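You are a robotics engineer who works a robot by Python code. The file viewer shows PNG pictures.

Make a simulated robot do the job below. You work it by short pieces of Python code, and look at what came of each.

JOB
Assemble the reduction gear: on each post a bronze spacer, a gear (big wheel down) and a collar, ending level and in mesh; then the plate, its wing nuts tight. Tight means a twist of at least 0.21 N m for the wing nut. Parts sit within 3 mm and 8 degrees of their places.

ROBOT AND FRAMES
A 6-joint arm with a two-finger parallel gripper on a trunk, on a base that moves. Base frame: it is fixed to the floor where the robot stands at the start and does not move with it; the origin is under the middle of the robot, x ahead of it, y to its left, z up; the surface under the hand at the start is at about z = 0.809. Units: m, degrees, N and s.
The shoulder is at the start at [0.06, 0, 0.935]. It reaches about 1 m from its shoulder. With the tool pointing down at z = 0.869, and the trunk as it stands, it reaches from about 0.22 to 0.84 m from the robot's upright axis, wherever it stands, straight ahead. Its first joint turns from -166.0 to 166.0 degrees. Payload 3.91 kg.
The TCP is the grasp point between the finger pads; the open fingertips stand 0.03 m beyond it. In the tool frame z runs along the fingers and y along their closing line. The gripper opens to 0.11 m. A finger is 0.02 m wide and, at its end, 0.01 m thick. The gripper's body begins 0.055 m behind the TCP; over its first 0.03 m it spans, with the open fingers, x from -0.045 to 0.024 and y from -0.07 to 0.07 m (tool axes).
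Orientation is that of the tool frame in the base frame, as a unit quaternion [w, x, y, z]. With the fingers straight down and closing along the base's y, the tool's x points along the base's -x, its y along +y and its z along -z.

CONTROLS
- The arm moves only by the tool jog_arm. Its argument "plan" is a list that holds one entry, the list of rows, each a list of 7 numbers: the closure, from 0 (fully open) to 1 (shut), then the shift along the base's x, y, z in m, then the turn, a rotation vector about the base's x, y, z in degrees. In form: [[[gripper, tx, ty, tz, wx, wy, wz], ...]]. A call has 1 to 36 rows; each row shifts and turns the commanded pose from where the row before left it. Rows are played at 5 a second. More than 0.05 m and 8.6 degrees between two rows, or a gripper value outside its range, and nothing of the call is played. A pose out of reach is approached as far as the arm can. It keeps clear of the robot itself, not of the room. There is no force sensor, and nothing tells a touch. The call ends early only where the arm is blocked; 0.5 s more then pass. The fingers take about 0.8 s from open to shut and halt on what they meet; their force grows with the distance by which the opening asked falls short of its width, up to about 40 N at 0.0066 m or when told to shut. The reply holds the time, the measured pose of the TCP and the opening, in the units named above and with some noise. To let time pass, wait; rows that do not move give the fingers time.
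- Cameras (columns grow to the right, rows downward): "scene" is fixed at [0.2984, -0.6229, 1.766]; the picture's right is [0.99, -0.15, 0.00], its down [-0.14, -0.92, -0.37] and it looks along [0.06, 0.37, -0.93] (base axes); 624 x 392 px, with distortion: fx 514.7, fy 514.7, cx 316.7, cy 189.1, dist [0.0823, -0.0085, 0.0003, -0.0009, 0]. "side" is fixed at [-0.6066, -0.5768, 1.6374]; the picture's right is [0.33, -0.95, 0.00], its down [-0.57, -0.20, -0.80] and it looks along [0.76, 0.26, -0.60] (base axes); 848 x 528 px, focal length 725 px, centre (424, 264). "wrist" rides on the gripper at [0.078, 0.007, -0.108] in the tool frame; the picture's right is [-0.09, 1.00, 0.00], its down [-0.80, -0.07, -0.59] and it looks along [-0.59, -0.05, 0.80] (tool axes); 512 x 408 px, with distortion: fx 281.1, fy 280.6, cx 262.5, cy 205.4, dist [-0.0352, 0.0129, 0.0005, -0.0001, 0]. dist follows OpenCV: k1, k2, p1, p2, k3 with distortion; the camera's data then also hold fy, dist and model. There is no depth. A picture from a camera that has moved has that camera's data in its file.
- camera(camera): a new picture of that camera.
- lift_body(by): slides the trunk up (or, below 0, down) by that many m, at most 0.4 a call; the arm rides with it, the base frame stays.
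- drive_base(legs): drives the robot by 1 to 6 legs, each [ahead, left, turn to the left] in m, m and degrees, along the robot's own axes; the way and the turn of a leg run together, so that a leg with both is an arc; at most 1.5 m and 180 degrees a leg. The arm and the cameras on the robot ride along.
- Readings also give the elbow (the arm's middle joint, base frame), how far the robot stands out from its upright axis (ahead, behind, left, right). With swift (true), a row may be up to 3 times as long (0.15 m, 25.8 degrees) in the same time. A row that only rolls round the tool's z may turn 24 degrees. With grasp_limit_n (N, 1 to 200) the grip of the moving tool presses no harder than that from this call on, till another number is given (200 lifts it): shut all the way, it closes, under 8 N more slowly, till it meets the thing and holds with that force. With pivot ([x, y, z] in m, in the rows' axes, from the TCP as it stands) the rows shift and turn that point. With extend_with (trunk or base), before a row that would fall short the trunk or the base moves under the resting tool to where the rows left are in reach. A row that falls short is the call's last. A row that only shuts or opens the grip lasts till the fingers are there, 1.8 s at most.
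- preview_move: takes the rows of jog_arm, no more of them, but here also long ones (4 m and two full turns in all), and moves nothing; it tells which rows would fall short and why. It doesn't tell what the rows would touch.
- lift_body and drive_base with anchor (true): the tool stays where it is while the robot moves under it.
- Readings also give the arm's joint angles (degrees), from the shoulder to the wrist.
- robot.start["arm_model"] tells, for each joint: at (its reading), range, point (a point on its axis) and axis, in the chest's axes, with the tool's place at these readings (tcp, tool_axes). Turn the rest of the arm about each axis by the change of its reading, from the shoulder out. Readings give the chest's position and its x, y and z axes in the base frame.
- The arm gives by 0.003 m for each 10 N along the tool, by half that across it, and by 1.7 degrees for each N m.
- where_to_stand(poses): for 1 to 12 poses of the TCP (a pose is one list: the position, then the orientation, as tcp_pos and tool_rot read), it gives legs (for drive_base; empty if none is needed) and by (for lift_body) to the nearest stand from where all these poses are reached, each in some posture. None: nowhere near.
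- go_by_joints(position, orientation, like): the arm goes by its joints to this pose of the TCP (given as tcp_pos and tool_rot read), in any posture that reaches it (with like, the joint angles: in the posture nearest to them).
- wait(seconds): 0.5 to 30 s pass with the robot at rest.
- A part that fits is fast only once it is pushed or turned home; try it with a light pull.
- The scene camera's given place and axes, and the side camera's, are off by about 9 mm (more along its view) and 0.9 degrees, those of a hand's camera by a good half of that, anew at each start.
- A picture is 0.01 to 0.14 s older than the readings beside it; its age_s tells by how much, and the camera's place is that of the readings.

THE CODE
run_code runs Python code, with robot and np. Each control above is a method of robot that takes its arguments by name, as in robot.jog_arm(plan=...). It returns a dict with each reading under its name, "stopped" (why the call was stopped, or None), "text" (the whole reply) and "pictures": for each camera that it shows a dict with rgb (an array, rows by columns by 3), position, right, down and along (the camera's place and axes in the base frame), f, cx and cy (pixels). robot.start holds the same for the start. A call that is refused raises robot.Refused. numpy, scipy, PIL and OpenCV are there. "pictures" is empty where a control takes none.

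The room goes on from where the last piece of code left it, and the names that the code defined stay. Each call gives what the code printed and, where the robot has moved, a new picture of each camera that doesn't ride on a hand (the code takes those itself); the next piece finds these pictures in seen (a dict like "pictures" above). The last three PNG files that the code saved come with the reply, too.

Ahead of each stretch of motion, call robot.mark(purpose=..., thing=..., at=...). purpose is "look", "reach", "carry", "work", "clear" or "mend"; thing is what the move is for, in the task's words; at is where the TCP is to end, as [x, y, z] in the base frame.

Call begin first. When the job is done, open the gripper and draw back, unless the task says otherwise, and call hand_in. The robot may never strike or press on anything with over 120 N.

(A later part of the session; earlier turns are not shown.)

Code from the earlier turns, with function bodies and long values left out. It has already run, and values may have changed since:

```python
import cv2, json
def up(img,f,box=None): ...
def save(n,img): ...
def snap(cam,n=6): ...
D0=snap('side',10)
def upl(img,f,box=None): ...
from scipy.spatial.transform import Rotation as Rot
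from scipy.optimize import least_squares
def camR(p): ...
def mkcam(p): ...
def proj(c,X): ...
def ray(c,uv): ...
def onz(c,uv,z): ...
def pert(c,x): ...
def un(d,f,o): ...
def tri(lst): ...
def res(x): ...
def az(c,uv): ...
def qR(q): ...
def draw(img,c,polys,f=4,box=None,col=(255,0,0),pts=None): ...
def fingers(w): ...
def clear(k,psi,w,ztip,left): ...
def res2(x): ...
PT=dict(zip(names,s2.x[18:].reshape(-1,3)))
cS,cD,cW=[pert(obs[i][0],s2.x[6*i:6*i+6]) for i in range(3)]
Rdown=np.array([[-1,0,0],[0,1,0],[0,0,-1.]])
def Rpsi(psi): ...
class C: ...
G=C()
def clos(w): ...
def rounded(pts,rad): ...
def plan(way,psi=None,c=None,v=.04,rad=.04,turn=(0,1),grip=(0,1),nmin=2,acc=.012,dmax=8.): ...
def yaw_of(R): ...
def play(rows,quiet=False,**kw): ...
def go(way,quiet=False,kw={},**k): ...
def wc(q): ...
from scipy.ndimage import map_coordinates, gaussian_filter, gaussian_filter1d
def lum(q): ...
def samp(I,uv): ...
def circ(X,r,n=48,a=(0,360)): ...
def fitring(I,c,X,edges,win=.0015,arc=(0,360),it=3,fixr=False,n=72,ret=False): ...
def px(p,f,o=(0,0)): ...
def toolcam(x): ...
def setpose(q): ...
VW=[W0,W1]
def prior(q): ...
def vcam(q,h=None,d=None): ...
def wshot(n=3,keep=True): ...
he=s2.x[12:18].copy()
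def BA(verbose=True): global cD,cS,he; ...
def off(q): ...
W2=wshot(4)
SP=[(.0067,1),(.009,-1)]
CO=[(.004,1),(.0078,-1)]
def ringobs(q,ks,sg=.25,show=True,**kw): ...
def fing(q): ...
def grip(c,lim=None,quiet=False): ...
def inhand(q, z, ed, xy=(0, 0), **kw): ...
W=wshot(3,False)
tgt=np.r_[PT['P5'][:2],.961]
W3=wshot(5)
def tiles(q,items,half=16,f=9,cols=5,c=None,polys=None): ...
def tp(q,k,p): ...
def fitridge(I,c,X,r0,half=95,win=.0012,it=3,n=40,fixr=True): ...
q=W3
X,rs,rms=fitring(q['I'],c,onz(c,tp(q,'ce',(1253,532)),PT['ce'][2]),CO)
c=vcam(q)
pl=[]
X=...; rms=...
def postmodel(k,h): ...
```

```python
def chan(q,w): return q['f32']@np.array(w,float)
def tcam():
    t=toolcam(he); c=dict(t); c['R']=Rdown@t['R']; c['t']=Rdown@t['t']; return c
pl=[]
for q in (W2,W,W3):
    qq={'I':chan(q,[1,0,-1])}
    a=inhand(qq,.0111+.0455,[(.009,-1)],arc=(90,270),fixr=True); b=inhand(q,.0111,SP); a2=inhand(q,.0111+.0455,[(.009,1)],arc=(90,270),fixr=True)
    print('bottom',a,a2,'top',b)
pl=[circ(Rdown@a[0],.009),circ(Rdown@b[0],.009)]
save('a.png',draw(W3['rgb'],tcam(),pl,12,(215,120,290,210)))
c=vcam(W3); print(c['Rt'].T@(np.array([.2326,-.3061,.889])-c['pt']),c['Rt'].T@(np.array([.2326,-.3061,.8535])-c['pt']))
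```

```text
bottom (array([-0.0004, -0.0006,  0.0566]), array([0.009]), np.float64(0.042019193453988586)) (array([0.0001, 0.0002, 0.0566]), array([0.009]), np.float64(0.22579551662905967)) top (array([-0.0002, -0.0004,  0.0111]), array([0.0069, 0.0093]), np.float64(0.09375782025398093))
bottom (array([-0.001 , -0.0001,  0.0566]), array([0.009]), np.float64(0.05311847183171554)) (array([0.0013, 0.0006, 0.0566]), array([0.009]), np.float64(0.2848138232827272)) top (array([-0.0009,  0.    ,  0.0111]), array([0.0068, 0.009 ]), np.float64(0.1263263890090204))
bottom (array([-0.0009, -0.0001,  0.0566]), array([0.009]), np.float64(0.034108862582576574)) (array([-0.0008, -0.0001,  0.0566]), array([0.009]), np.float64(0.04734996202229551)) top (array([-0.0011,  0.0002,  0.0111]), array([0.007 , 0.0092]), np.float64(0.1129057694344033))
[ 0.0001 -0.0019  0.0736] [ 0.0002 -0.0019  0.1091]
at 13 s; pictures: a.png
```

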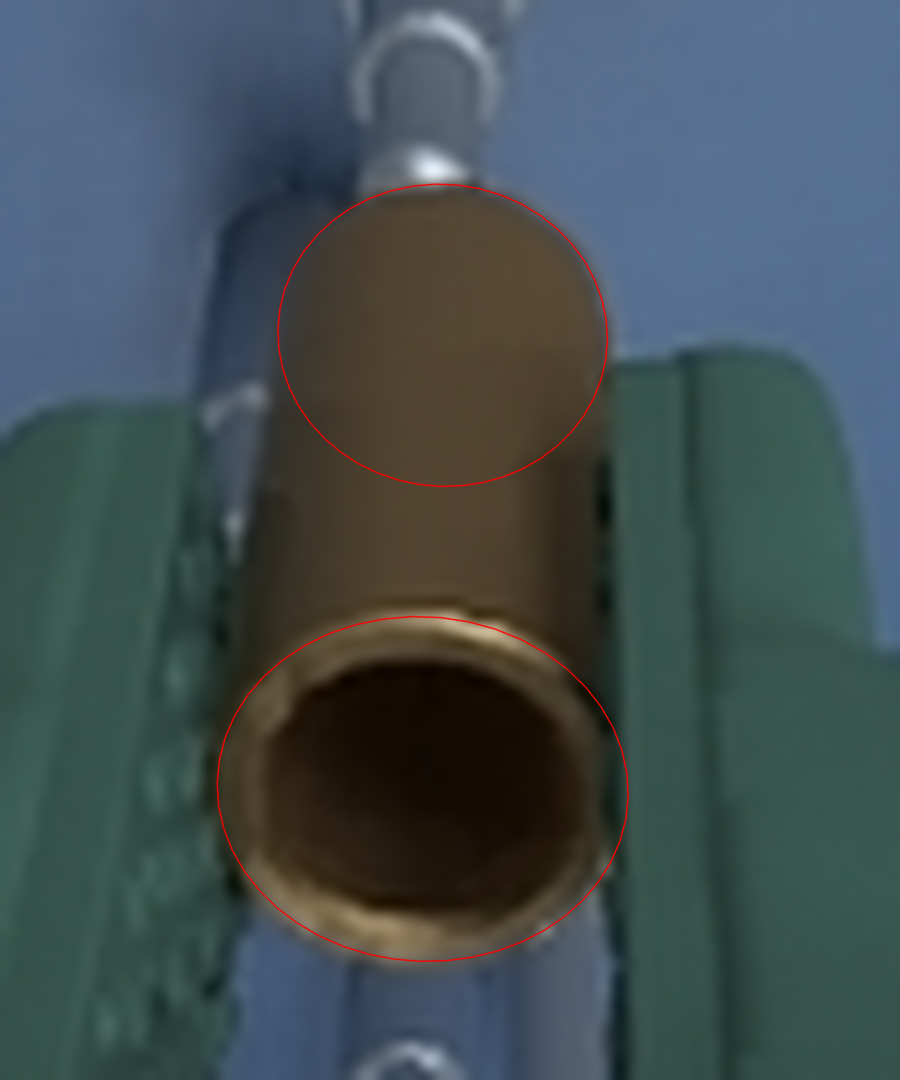

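```python
d=Rpsi(G.psi)@np.array([.001,-.0019,0]); xy=G.p[:2]+d[:2]
go([np.r_[xy,.951],np.r_[xy,.9135]],v=.014,acc=.006,rad=.004)
W4=wshot(4)
SC=[(.0032,1)]
def autoobs(q,ks,show=True):
    c=vcam(q); pl=[]
    for k in ks:
        u=proj(c,PT[k])
        if not(4<u[0]<507 and 3<u[1]<232): continue
        if k[:2] in('bs','ts','ns'): ed,sg,win=SC,.3,.0015
        elif k[0]=='g': ed,sg,win=[(.0052,1)],.25,.002
        elif k[0]=='s': ed,sg,win=SP,.3,.0015
        elif k[0]=='c': ed,sg,win=CO,.3,.0015
        elif k[0]=='h': ed,sg,win=[(.004,1)],.3,.002
        X,rs,rms=fitring(q['I'],c,PT[k],ed,win=win); q['o'][k]=(proj(c,X),sg); pl+=[circ(X,r) for r in rs]
        if show: print(k,np.round(rs*1e3,2),round(rms,3),np.round((X-PT[k])*1e3,2))
    return pl
pl=autoobs(W4,['bsC','bsD','g1','g2','ce'])
save('a.png',draw(W4['rgb'],vcam(W4),pl,3,(0,0,512,300)))
save('b.png',tiles(W4,['C','D','bsC','bsD','g1','g2','P3',('P5a',PT['P5']-[0,0,.06])],half=18,f=10,cols=4,polys=pl))
```

```text
t 15.6 n 6 cmd [ 0.2325 -0.3075  0.9135] 40.0 err mm [-0.05 -1.08  1.7 ] rot [ 0.25 -0.03  0.13] w 0.0174 j [50.2, 16.7, 0.0, 107.1, 0.0, 56.4, -90.3] chest z 0.9351 
bsC [4.11] 0.108 [ 0.59 -0.27  0.  ]
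bsD [4.07] 0.084 [ 0.08 -0.16  0.  ]
g1 [5.25] 0.056 [ 0.38 -0.17  0.  ]
g2 [5.32] 0.043 [ 0.32 -0.23  0.  ]
at 16 s; pictures: scene, side, a.png, b.png
```

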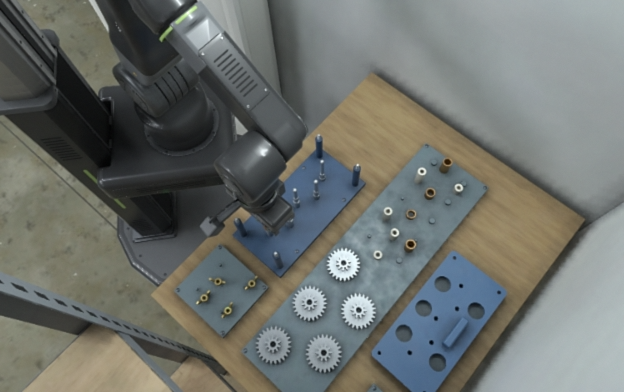

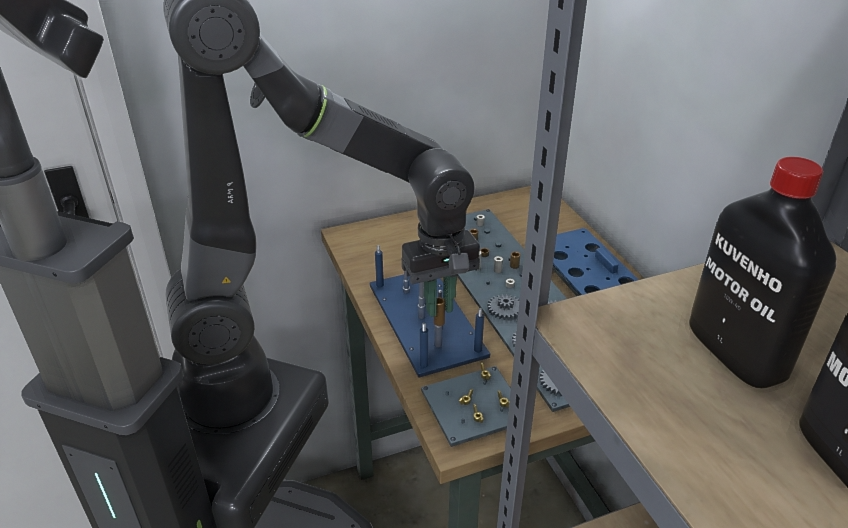

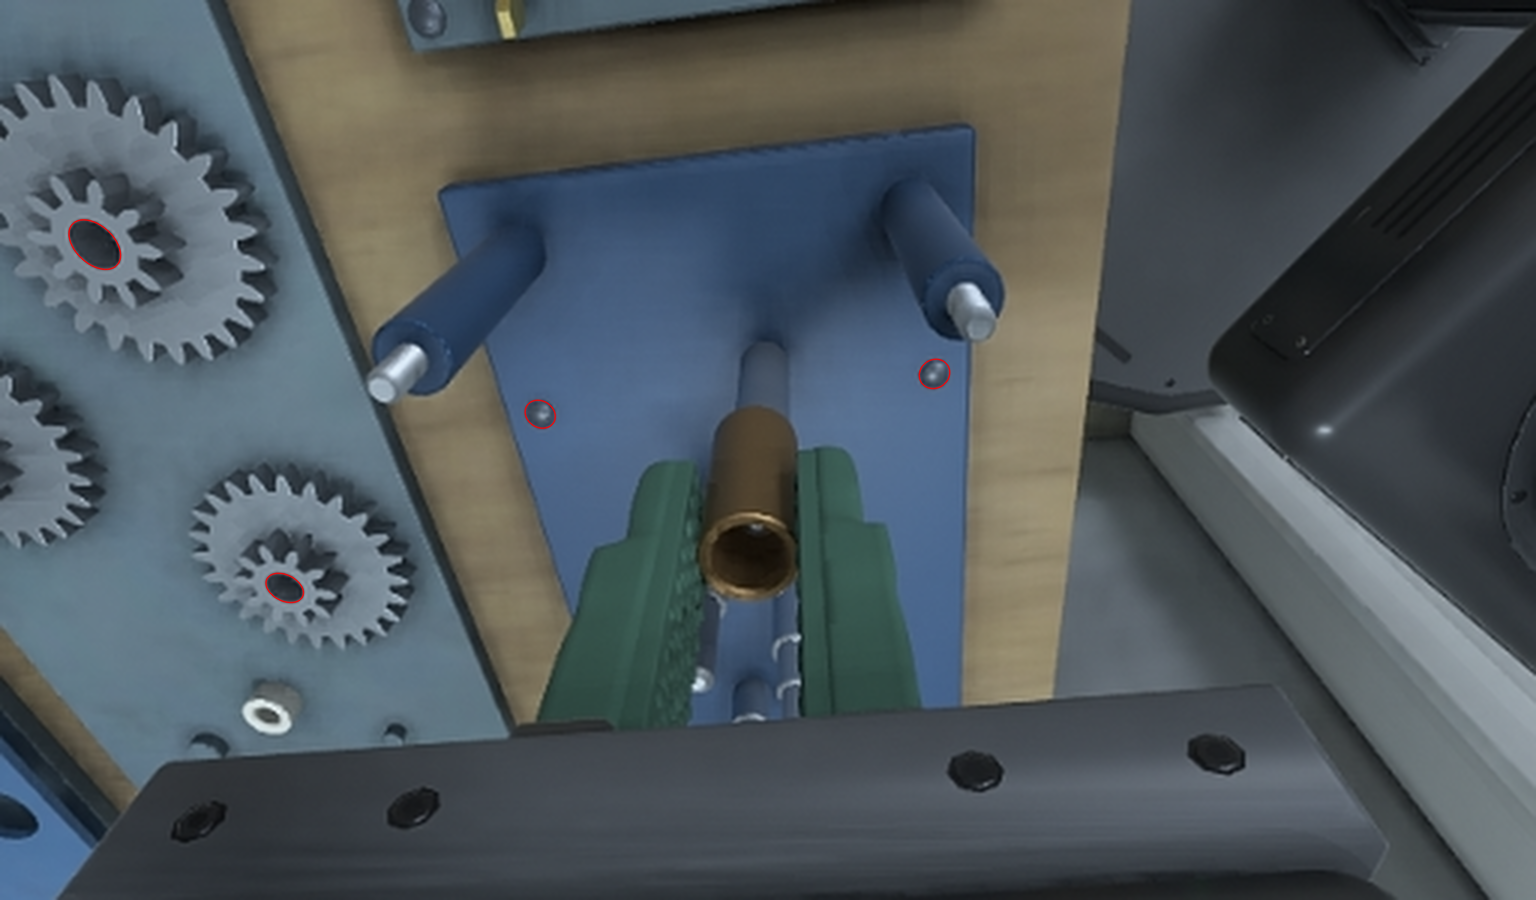

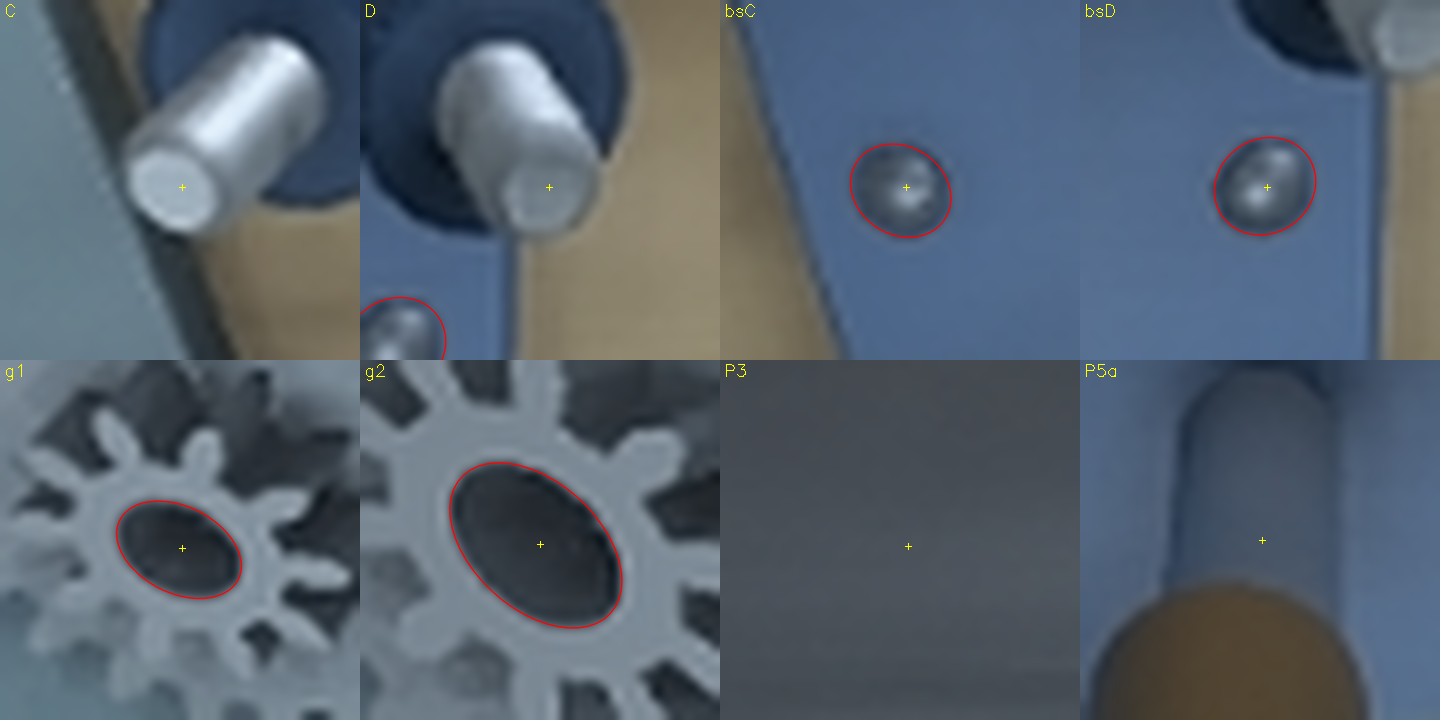

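```python
SC=[(.004,1)]
q=W4
for k,p in dict(C=(173,191),D=(544,197)).items(): q['o'][k]=(tp(q,k,p),.3)
q['o']['P4']=(px((703,680),3),.8); q['o']['ns2']=(px((428,18),3),.5)
autoobs(W3,['bsC','bsD'])
BA()
for q in (W3,W4):
    c=vcam(q); print(c['Rt'].T@(np.array([*PT['P5'][:2],.8535])-c['pt']))
c=vcam(W3)
for z,r0 in [(.8533,.0054),(.871,.004)]: X=fitridge(W3['I'],c,np.r_[PT['P5'][:2],z],r0)[0]; print(X,PT['P5'], vcam(W4)['Rt'].T@(X-vcam(W4)['pt']))
print(inhand({'I':chan(W4,[1,0,-1])},.0566,[(.009,-1)],arc=(90,270),fixr=True),inhand(W4,.0111,SP))
print({k:PT[k][2] for k in ['bsC','ts1','g1','A','P1','sb','sd','h1']})
```

```text
bsC [4.12] 0.112 [ 0.1  -0.22  0.  ]
bsD [4.01] 0.088 [-0.03  0.11  0.  ]
cost 42.6 he [ 0.0064  0.0017 -0.0051 -0.009   0.0004  0.0093] sd [0.0004 0.0004 0.0008 0.0021 0.0021 0.0016] cam [ 0.0787  0.0136 -0.1131] fp [0.0095 0.0006]
 view rms 0.19 max 0.68 true-cmd [ 0.48 -0.96  0.33] -tcp [ 0.48 -0.96  0.33] -cam [-0.4   0.68 -0.96] rot-cmd [ 0.05 -0.01 -0.08]
 view rms 0.05 max 0.12 true-cmd [ 0.31 -0.15  0.46] -tcp [ 0.57  1.02 -0.14] -cam [ 0.24 -0.71  0.4 ] rot-cmd [0.06 0.05 0.21]
 view rms 0.05 max 0.09 true-cmd [0.22 0.2  1.14] -tcp [-0.66  0.53  0.51] -cam [-1.04 -0.48 -1.34] rot-cmd [0.09 0.1  0.19]
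 view rms 0.15 max 0.42 true-cmd [-0.43  0.46  1.65] -tcp [ 0.47  1.34 -1.15] -cam [ 0.32  1.09 -0.43] rot-cmd [ 0.21 -0.01  0.02]
 view rms 0.46 max 1.80 true-cmd [-0.05 -0.5   0.72] -tcp [ 0.    0.58 -0.98] -cam [-0.38  0.08 -0.32] rot-cmd [0.2  0.02 0.03]
[ 0.0006 -0.0015  0.1091]
[-0.0009  0.0015  0.0607]
[ 0.2328 -0.3062  0.8533] [ 0.2321 -0.3061  0.8893] [-0.0013  0.0009  0.0609]
[ 0.2328 -0.3061  0.871 ] [ 0.2321 -0.3061  0.8893] [-0.0015  0.001   0.0432]
(array([-0.0008, -0.    ,  0.0566]), array([0.0089]), np.float64(0.045633665358800826)) (array([-0.0009,  0.0002,  0.0111]), array([0.0069, 0.0091]), np.float64(0.1089520187396607))
{'bsC': np.float64(0.8089037341243842), 'ts1': np.float64(0.8079415975877691), 'g1': np.float64(0.8257716450553585), 'A': np.float64(0.8964900800944415), 'P1': np.float64(0.8892543520485239), 'sb': np.float64(0.8538801541722516), 'sd': np.float64(0.8174525167168127), 'h1': np.float64(0.822530777807593)}
at 16 s; pictures: none, as the robot has not moved
```

```python
W4['o'].pop('P4'); W3['o'].pop('P3')
d=Rpsi(G.psi)@np.array([-.0003,.0009,0]); xy=G.p[:2]+d[:2]
go([np.r_[xy,.9115],np.r_[xy,.8636]],v=.012,acc=.004,rad=.001)
W5=wshot(3)
print(inhand(W5,.0111,SP))
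pl=autoobs(W5,['bsC','bsD','g2'])
save('a.png',draw(W5['rgb'],vcam(W5),pl,3,(0,0,512,300),pts=[PT['C'],PT['D']]))
```

```text
t 17.7 n 8 cmd [ 0.2321 -0.3066  0.8636] 40.0 err mm [-1.7   0.33  2.6 ] rot [-0.18 -0.19  0.13] w 0.0174 j [50.2, 22.0, 0.0, 110.9, 0.1, 46.9, -90.4] chest z 0.9352 
(array([-0.001 ,  0.0006,  0.0111]), array([0.0083, 0.0092]), np.float64(0.14526630447960032))
bsC [4.06] 0.077 [-0.6  -0.13  0.  ]
bsD [4.07] 0.068 [-0.41 -0.15  0.  ]
at 18 s; pictures: scene, side, a.png
```

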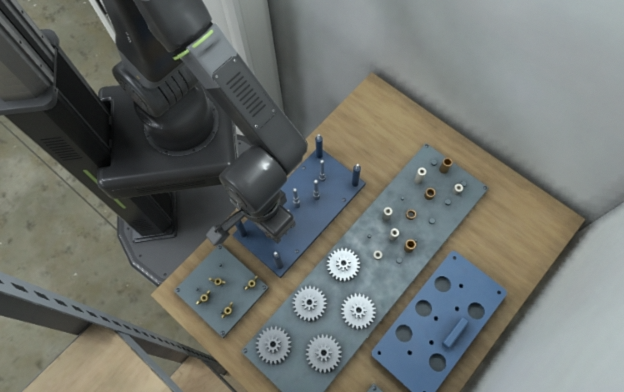

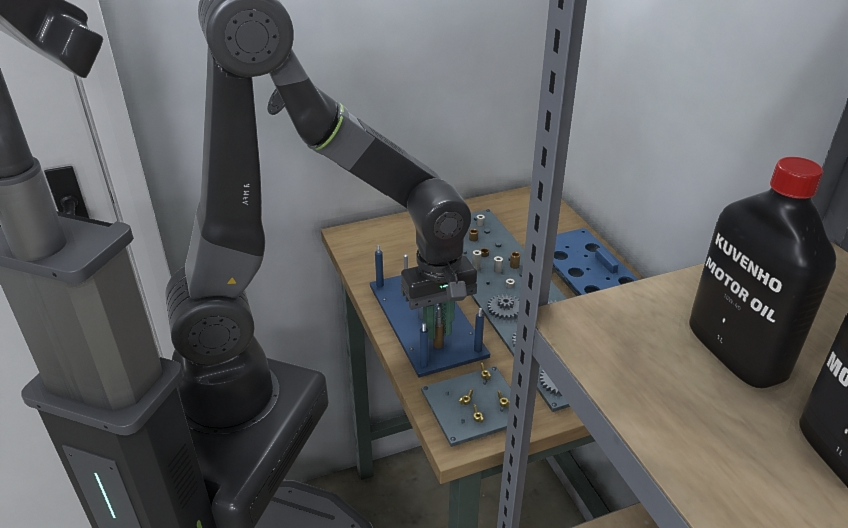

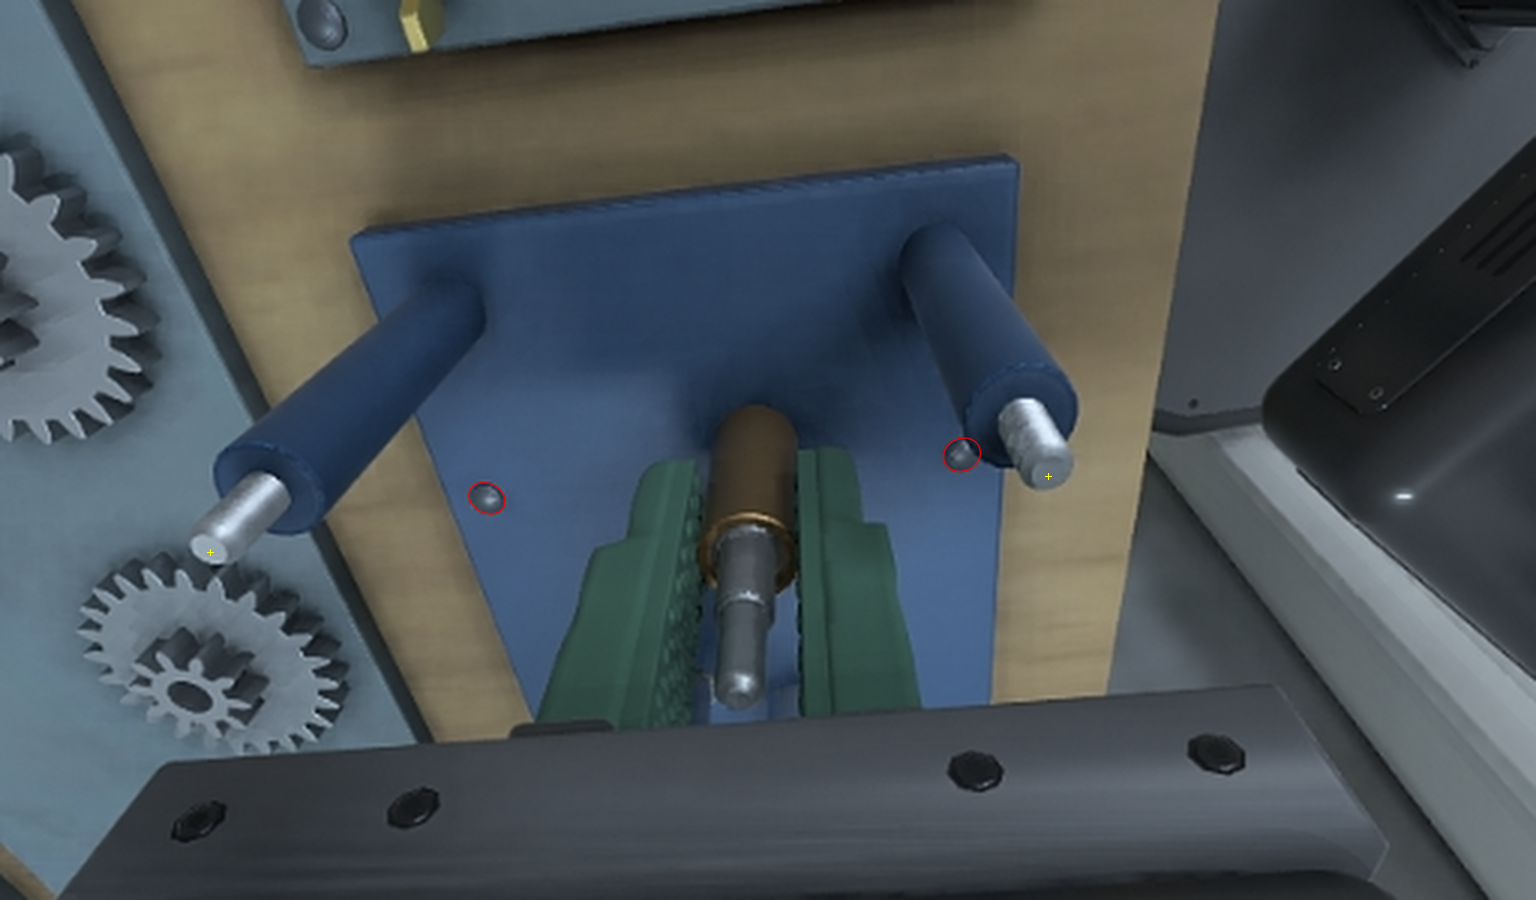

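```python
q=W5; q['o']['C']=(px((209,549),3),.5); q['o'].pop('bsD'); q['o']['bsD']=(px((961,455),3),.5)
ZB=.8079
OFF=np.array([.0002,.0001,.0009])
def fl(v): return [float(round(x,4)) for x in v]
def release_and_reach(what,k,thing,ztcp,psi,w=.036,wrel=.036,zc=.95,off=OFF,xy=None,lim=None,v=.045):
    robot.mark(purpose='clear',thing=what,at=fl([*G.p[:2],zc]))
    grip(clos(wrel),lim,quiet=True)
    t=np.r_[PT[k][:2] if xy is None else xy,ztcp]-off
    robot.mark(purpose='reach',thing=thing,at=fl(t))
    zt=zc+.025
    way=[np.r_[G.p[:2],zt],np.r_[t[:2],zt],t]
    L1=zt-G.p[2]; L2=np.linalg.norm(t[:2]-G.p[:2]); L3=zt-t[2]; L=L1+L2+L3-.03
    return go(way,psi=psi,c=clos(w),rad=[.04,.05],v=v,turn=((L1-.025)/L,(L1+L2+.01)/L),grip=((L1-.02)/L,(L1+L2-.03)/L))
def look_part(k,ed,show=True):
    q=wshot(3); c=vcam(q); X,rs,rms=fitring(q['I'],c,PT[k],ed,win=.002); X,rs,rms=fitring(q['I'],c,X,ed); q['o'][k]=(proj(c,X),.25)
    t=c['Rt'].T@(X-c['pt']); print(k,'in tool mm',np.round(t*1e3,2),'r',np.round(rs*1e3,2),round(rms,3),'vs map',np.round((X-PT[k])*1e3,2))
    q['pl']=[circ(X,r) for r in rs]; q['t']=t; return q
release_and_reach('longest bronze spacer','sa','37 mm bronze spacer',ZB+.037+.011,40)
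q=look_part('sa',SP); pl=q['pl']+autoobs(q,['ca','ts1','sc'])
save('a.png',draw(q['rgb'],vcam(q),pl+fing(q),3,(0,0,512,300)))
```

```text
t 23.1 n 17 cmd [ 0.5954 -0.2237  0.855 ] 40.0 err mm [ 1.35 -1.47  0.3 ] rot [-0.07 -0.15  0.13] w 0.0355 j [16.2, 46.3, 0.0, 70.4, 0.0, 63.1, -56.4] chest z 0.9337 
sa in tool mm [ 1.02  0.69 10.66] r [6.86 9.16] 0.065 vs map [ 0.03 -0.69  0.  ]
ca [4.   7.88] 0.04 [ 0.6  -0.39  0.  ]
ts1 [3.98] 0.059 [ 0.43 -0.86  0.  ]
sc [7.39 8.88] 0.051 [ 0.48 -0.27  0.  ]
at 23 s; pictures: scene, side, a.png
```

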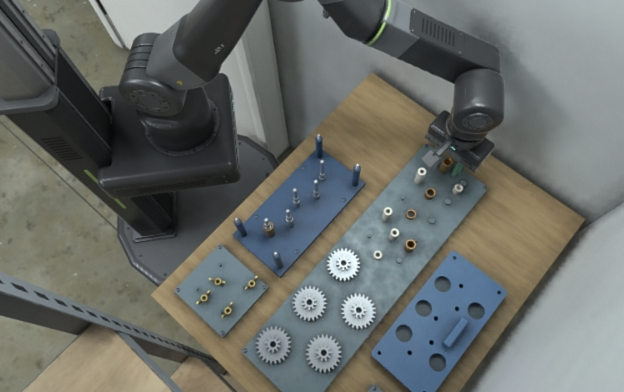

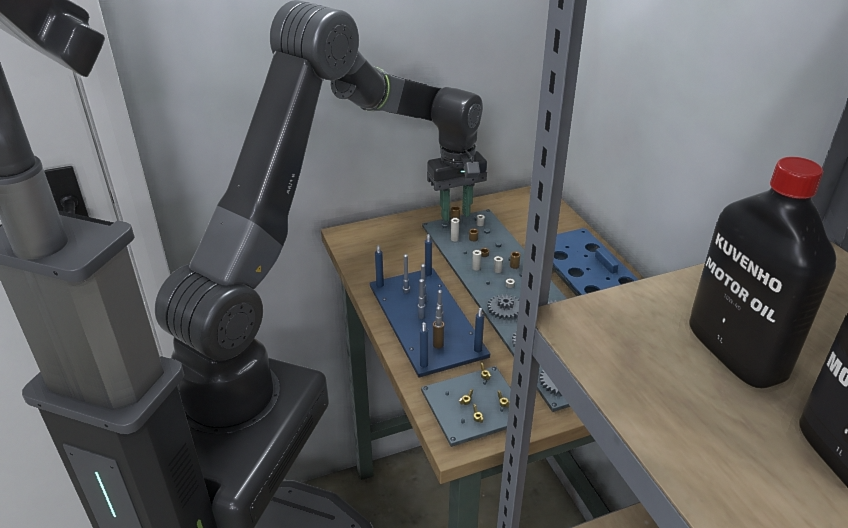

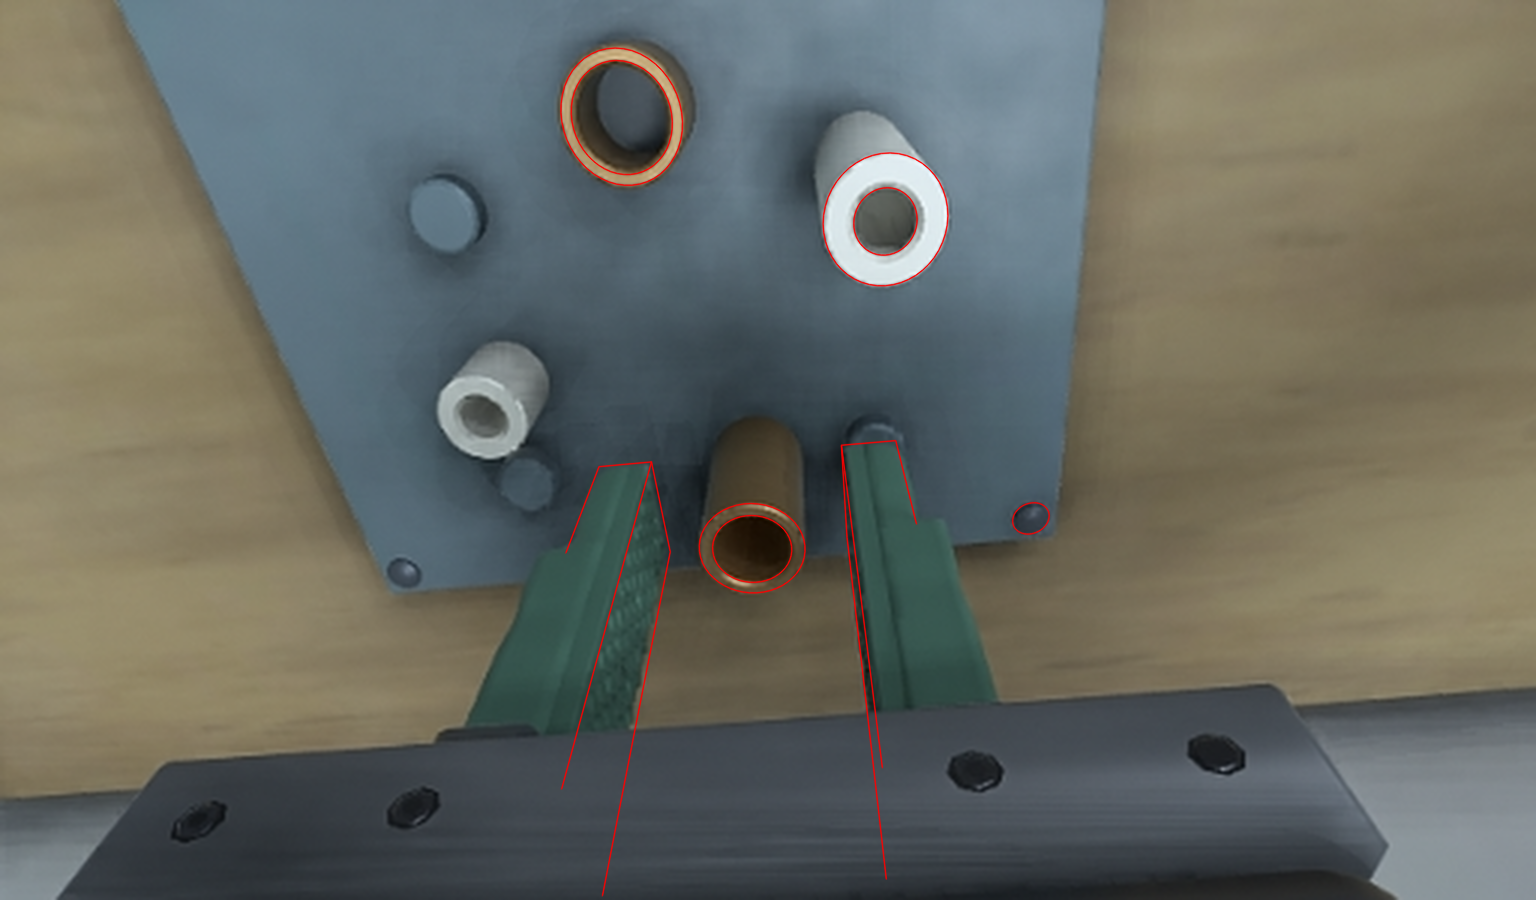

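```python
def close_on(q,lim=15,wpre=.026):
    d=vcam(q)['Rt']@np.r_[q['t'][:2],0]
    rows=[[1.,0,0,0,0,0,0]]
    if np.linalg.norm(d)>.0006: rows=[[clos(wpre),float(d[0]),float(d[1]),0,0,0,0]]+rows
    return play(rows,grasp_limit_n=lim)
def solve_view(q):
    ks=[k for k in q['o'] if k in PT]; X=np.array([PT[k] for k in ks]); uv=np.array([q['o'][k][0] for k in ks]); sg=np.array([q['o'][k][1] for k in ks])[:,None]
    f=lambda d:np.r_[((proj(vcam(q,None,d),X)-uv)/sg).ravel(),d/[.0007,.0007,.0007,.002,.002,.003]]
    s_=least_squares(f,np.zeros(6),loss='soft_l1',x_scale=1e-3); q['d']=s_.x; c=vcam(q)
    print('view rms %.2f'%np.sqrt(((proj(c,X)-uv)**2).mean()),'true-cmd',np.round((c['pt']-q['cmd'][0])*1e3,2),'-tcp',np.round((c['pt']-q['tcp'])*1e3,2),'rot',np.round(Rot.from_matrix(c['Rt']@Rpsi(q['cmd'][1]).T).as_rotvec(degrees=True),2))
def carry(thing,xy,zb,zhover,zend,psi=None,off=OFF,tool_xy=(0,0),v=.045,zclear=.922):
    """zb: tool z of the part's bottom"""
    psi=G.psi if psi is None else psi
    t=np.r_[xy,zhover+zb]-off-Rpsi(psi)@np.r_[tool_xy,0]
    robot.mark(purpose='carry',thing=thing,at=fl([t[0],t[1],zend]))
    zt=max(zclear+zb,t[2]+.015); L1=zt-G.p[2]; L2=np.linalg.norm(t[:2]-G.p[:2]); L=L1+L2+zt-t[2]-.03
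    return go([np.r_[G.p[:2],zt],np.r_[t[:2],zt],t],psi=psi,rad=[min(.05,L1-.04),.025],v=v,turn=(.045/L,.95))
FOOT={1:.010,2:.019,3:.028,4:.037,5:.046}
def post_rings(q,i,which='ab'):
    c=vcam(q); out=[]; pl=[]
    for nm,z,r0 in [('a',ZB+FOOT[i]-.0006,.0054),('b',ZB+FOOT[i]+.0171,.004)]:
        if nm not in which: continue
        X,r_,rms,ok=fitridge(q['I'],c,np.r_[PT['P%d'%i][:2],z],r0,win=.0016); X,r_,rms,ok=fitridge(q['I'],c,X,r0); t=c['Rt'].T@(X-c['pt']); out.append(t); pl.append(circ(X,r_))
        print(' post',i,nm,X,'rms %.2f ok %.2f'%(rms,ok),'vs map',np.round((X[:2]-PT['P%d'%i][:2])*1e3,2),'tool',np.round(t*1e3,2))
    return out,pl
def held_tube(q,zt,h,ed,ro):
    top=inhand(q,zt,ed); I2=chan(q,[1,0,-1]) if ro>.0085 else q['I']
    bot=inhand({'I':I2},zt+h-.0005,[(ro,-1)],xy=top[0][:2],arc=(100,260),fixr=True)
    print(' held top',np.round(top[0]*1e3,2),np.round(top[1]*1e3,2),'bottom',np.round(bot[0]*1e3,2),round(bot[2],2)); c=vcam(q)
    return top[0],bot[0],[circ(Rdown@top[0],top[1][-1])@Rdown@c['Rt'].T+c['pt'],circ(Rdown@bot[0],ro,a=(100,260))@Rdown@c['Rt'].T+c['pt']]
q['o']['ts2']=(px((404,573),3),.4); ringobs(q,['cb']); solve_view(q); c=vcam(q)
X=onz(c,q['o']['sa'][0],ZB+.037); q['t']=c['Rt'].T@(X-c['pt']); print(q['t']); zt=q['t'][2]
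close_on(q); assert .014<G.last['width']<.02
carry('37 mm bronze spacer to its post',PT['P4'][:2],zt+.037,.899,ZB+.037+zt)
q=wshot(4); pl=autoobs(q,['bsC','bsD','g1','g2','ce']); solve_view(q)
po,p2=post_rings(q,4); top,bot,p3=held_tube(q,zt,.037,SP,.009)
save('a.png',draw(q['rgb'],vcam(q),pl+p2+p3,3,(0,0,512,260),pts=[PT[k] for k in ['C','D','P5','P3']]))
save('b.png',draw(q['rgb'],vcam(q),p2+p3,9,(200,60,320,210),pts=[PT[k] for k in ['C','D','P5','P3']]))
```

```text
cb [4.08 7.92] 0.096 [-0.06 -0.38  0.  ]
view rms 0.14 true-cmd [ 0.8  -0.11  1.36] -tcp [-0.55  1.37  1.06] rot [ 0.02 -0.12  0.11]
[0.0005 0.0006 0.0115]
t 26.1 n 2 cmd [ 0.5946 -0.2236  0.855 ] 40.0 err mm [ 0.33 -1.21 -0.4 ] rot [-0.29  0.14  0.13] w 0.0177 j [16.3, 46.3, 0.0, 70.5, -0.1, 63.2, -56.4] chest z 0.9337 
t 29.4 n 14 cmd [ 0.2736 -0.2948  0.9466] 40.0 err mm [-0.85 -1.81  0.94] rot [-0.11 -0.04  0.13] w 0.0177 j [44.0, 14.9, 0.0, 102.7, 0.0, 62.3, -84.2] chest z 0.9348 
bsC [4.21] 0.067 [-0.1   0.44  0.  ]
bsD [4.18] 0.05 [0.01 0.57 0.  ]
g1 [5.23] 0.041 [-0.07  0.35  0.  ]
g2 [5.3] 0.037 [-0.17  0.48  0.  ]
ce [4.   7.87] 0.122 [-0.51  0.45  0.  ]
view rms 0.08 true-cmd [ 0.17 -1.39  0.47] -tcp [ 1.02  0.42 -0.47] rot [-0.04 -0.08  0.11]
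 post 4 a [ 0.2738 -0.2949  0.8443] rms 0.08 ok 1.00 vs map [ 0.03 -0.17] tool [ -0.84   1.1  102.73]
 post 4 b [ 0.2739 -0.2948  0.862 ] rms 0.08 ok 1.00 vs map [ 0.15 -0.09] tool [-0.99  1.06 85.03]
 held top [-0.8   0.22 11.46] [7.08 9.14] bottom [-0.79 -0.2  47.96] 0.04
at 29 s; pictures: scene, side, a.png, b.png
```

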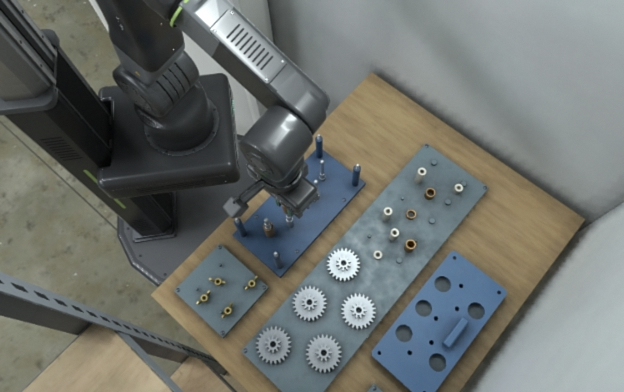

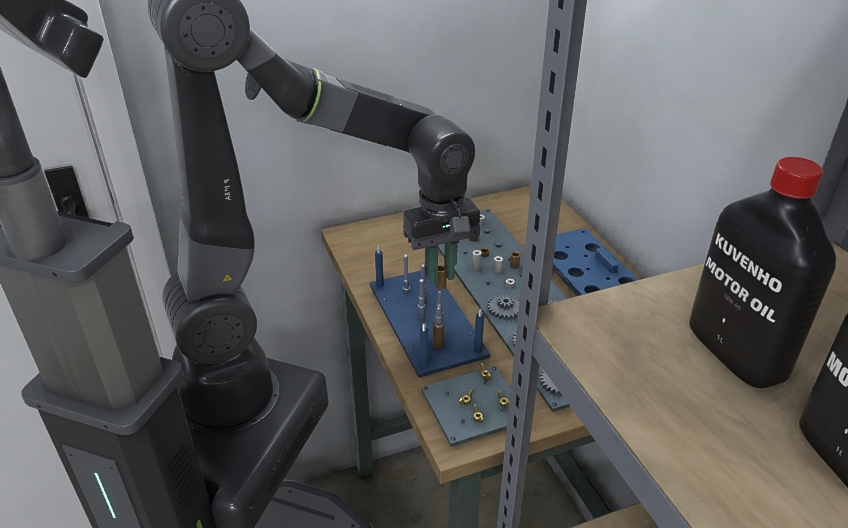

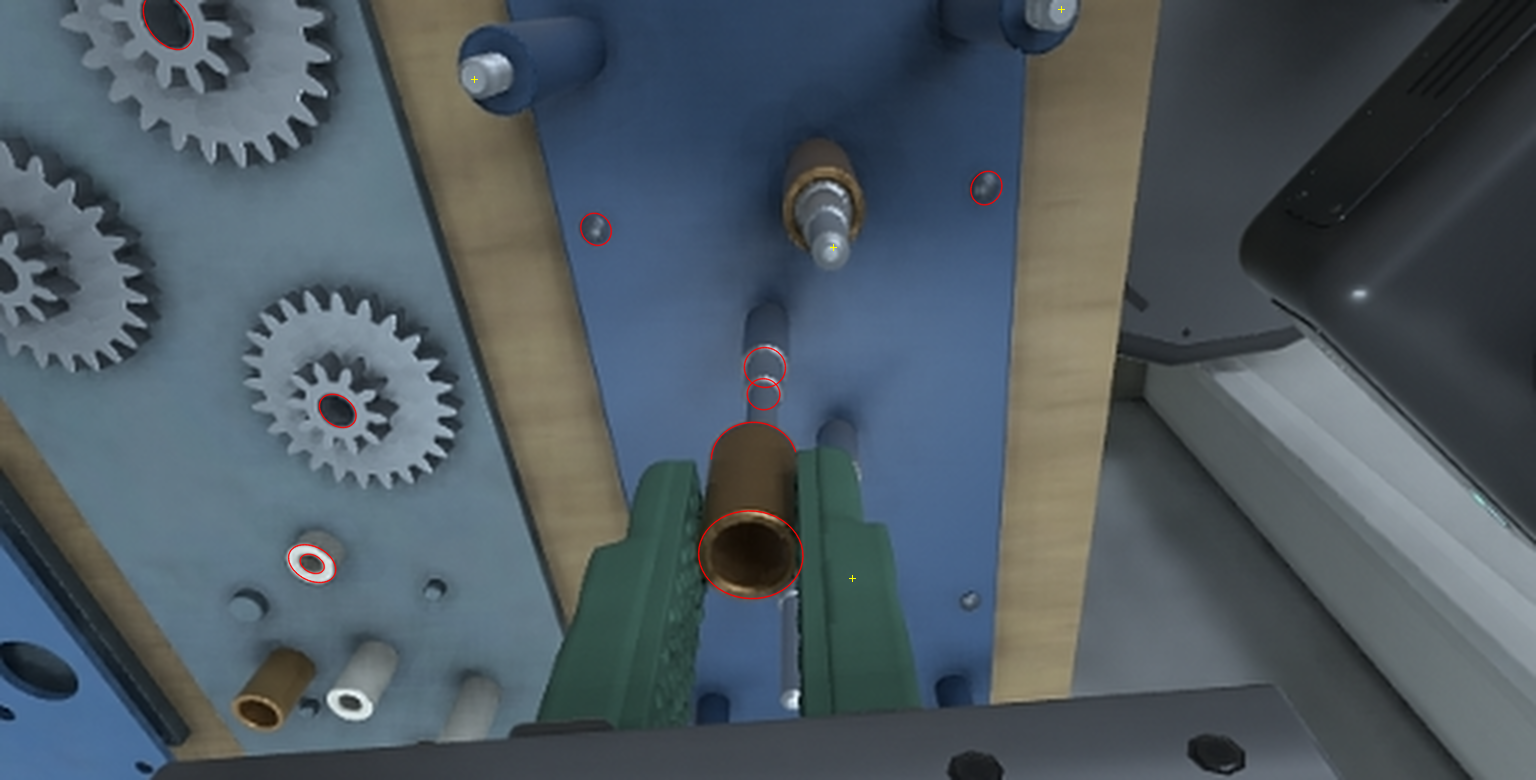

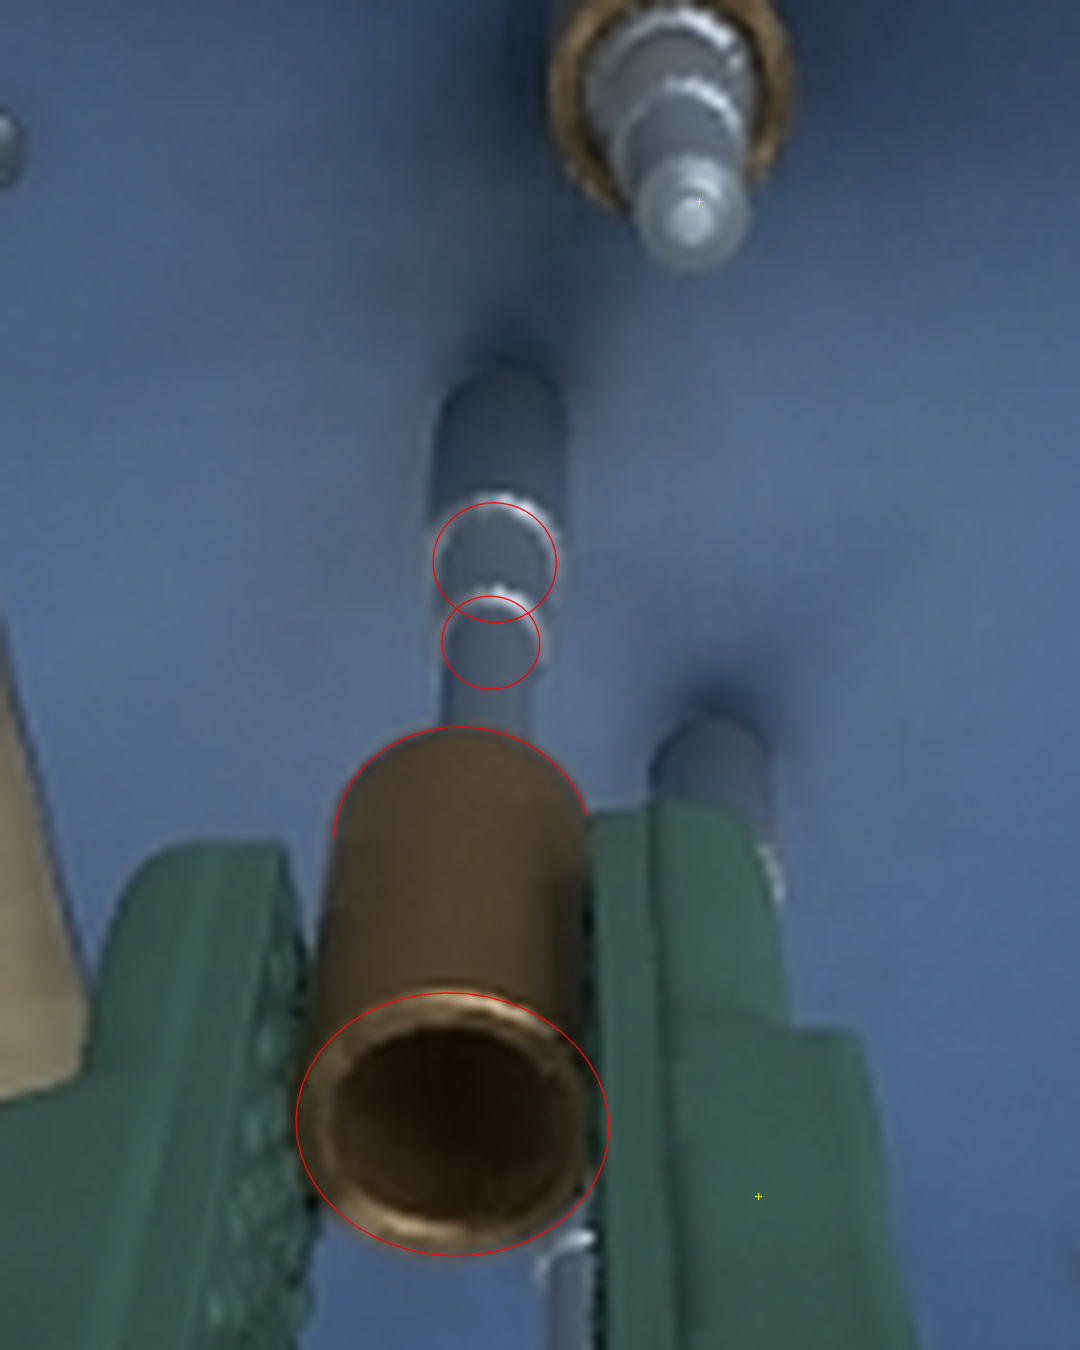

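```python
def lower(q,dt,ztrue,push=.0006,v=.014,first=.004):
    c=vcam(q); d=c['Rt']@np.r_[dt[:2],0]; xy=G.p[:2]+d[:2]; z=ztrue-.0008-push
    return go([np.r_[xy,G.p[2]-first],np.r_[xy,z]],v=v,acc=.005,rad=.002)
qh=q; qh['o']['C']=(px((475,77),3),.5)
lower(qh,np.mean(po,0)-bot,ZB+.037+zt)
q=wshot(2,False); print(inhand({'I':chan(q,[1,0,-1])},zt+.0365,[(.009,-1)],arc=(100,260),fixr=True))
pl=autoobs(q,['bsC','bsD','g1','ce']); solve_view(q); print('z',vcam(q)['pt'][2]-zt-.037-ZB)
save('a.png',draw(q['rgb'],vcam(q),pl,3,(0,0,512,260)))
```

```text
t 31.9 n 10 cmd [ 0.2728 -0.2937  0.855 ] 40.0 err mm [ 0.38 -1.17  0.84] rot [ 0.18  0.19 -0.01] w 0.0177 j [43.9, 24.5, 0.0, 109.3, 0.0, 46.4, -83.8] chest z 0.9348 
(array([-0.0005, -0.0002,  0.048 ]), array([0.009]), np.float64(0.07290666206617501))
bsC [4.08] 0.065 [-0.19 -0.1   0.  ]
bsD [4.11] 0.031 [-0.18 -0.43  0.  ]
g1 [5.27] 0.05 [-0.4  0.2  0. ]
view rms 0.03 true-cmd [ 0.41 -1.09  1.48] -tcp [0.03 0.08 0.64] rot [ 0.16  0.1  -0.14]
z 7.956413878540403e-05
at 32 s; pictures: scene, side, a.png
```

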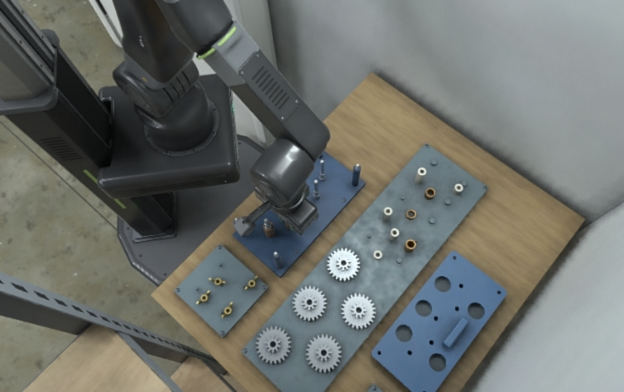

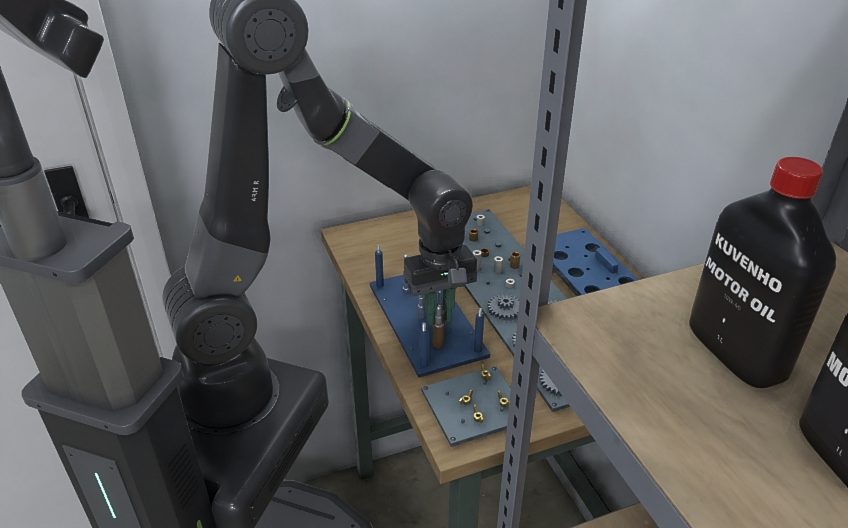

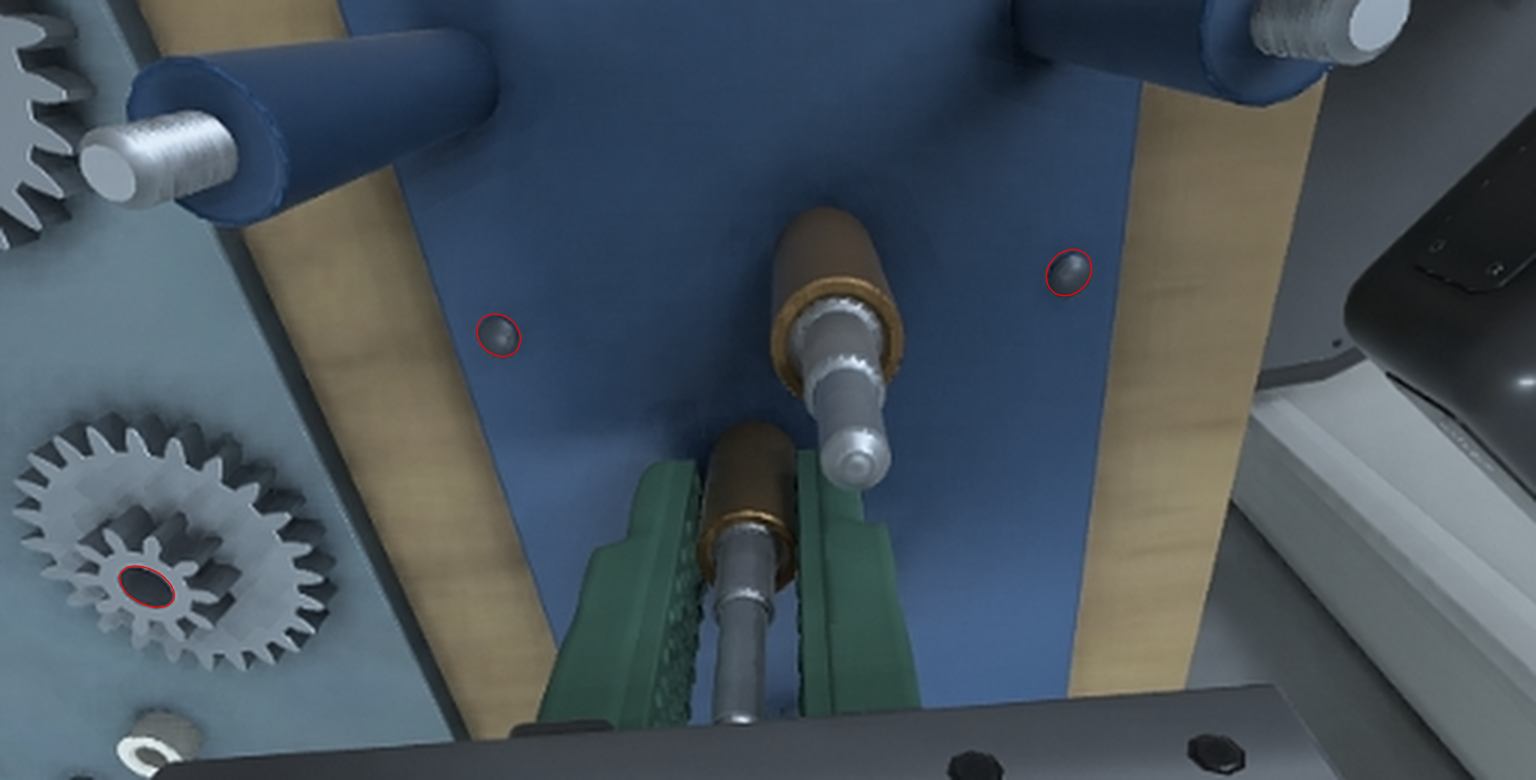

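```python
q['o']['C']=(px((108,171),3),.5); q['o']['D']=(px((1379,16),3),.8); VW.append(q); W6=q
release_and_reach('37 mm bronze spacer','se','28 mm bronze spacer',ZB+.028+.013,-20)
q=look_part('se',SP); pl=q['pl']+autoobs(q,['ce','cd','hA','h1']); solve_view(q)
save('a.png',draw(q['rgb'],vcam(q),pl+fing(q),3,(0,0,512,260),pts=[PT[k] for k in PT if vcam(q)['R'][:,2]@(PT[k]-vcam(q)['t'])>.06]))
```

```text
t 37.0 n 16 cmd [ 0.4913 -0.3741  0.848 ] -20.0 err mm [ 0.51 -2.14 -0.1 ] rot [0.15 0.21 0.08] w 0.0357 j [34.5, 46.2, 0.0, 72.2, -0.1, 61.9, -14.6] chest z 0.9351 
se in tool mm [ 1.38  0.52 12.24] r [6.94 9.22] 0.086 vs map [-0.71 -0.51  0.  ]
ce [4.03 7.91] 0.063 [-0.12  0.03  0.  ]
cd [4.27 7.99] 0.116 [0.21 0.01 0.  ]
view rms 0.50 true-cmd [ 0.7  -1.02  0.52] -tcp [0.19 1.13 0.62] rot [0.15 0.11 0.25]
at 37 s; pictures: scene, side, a.png
```

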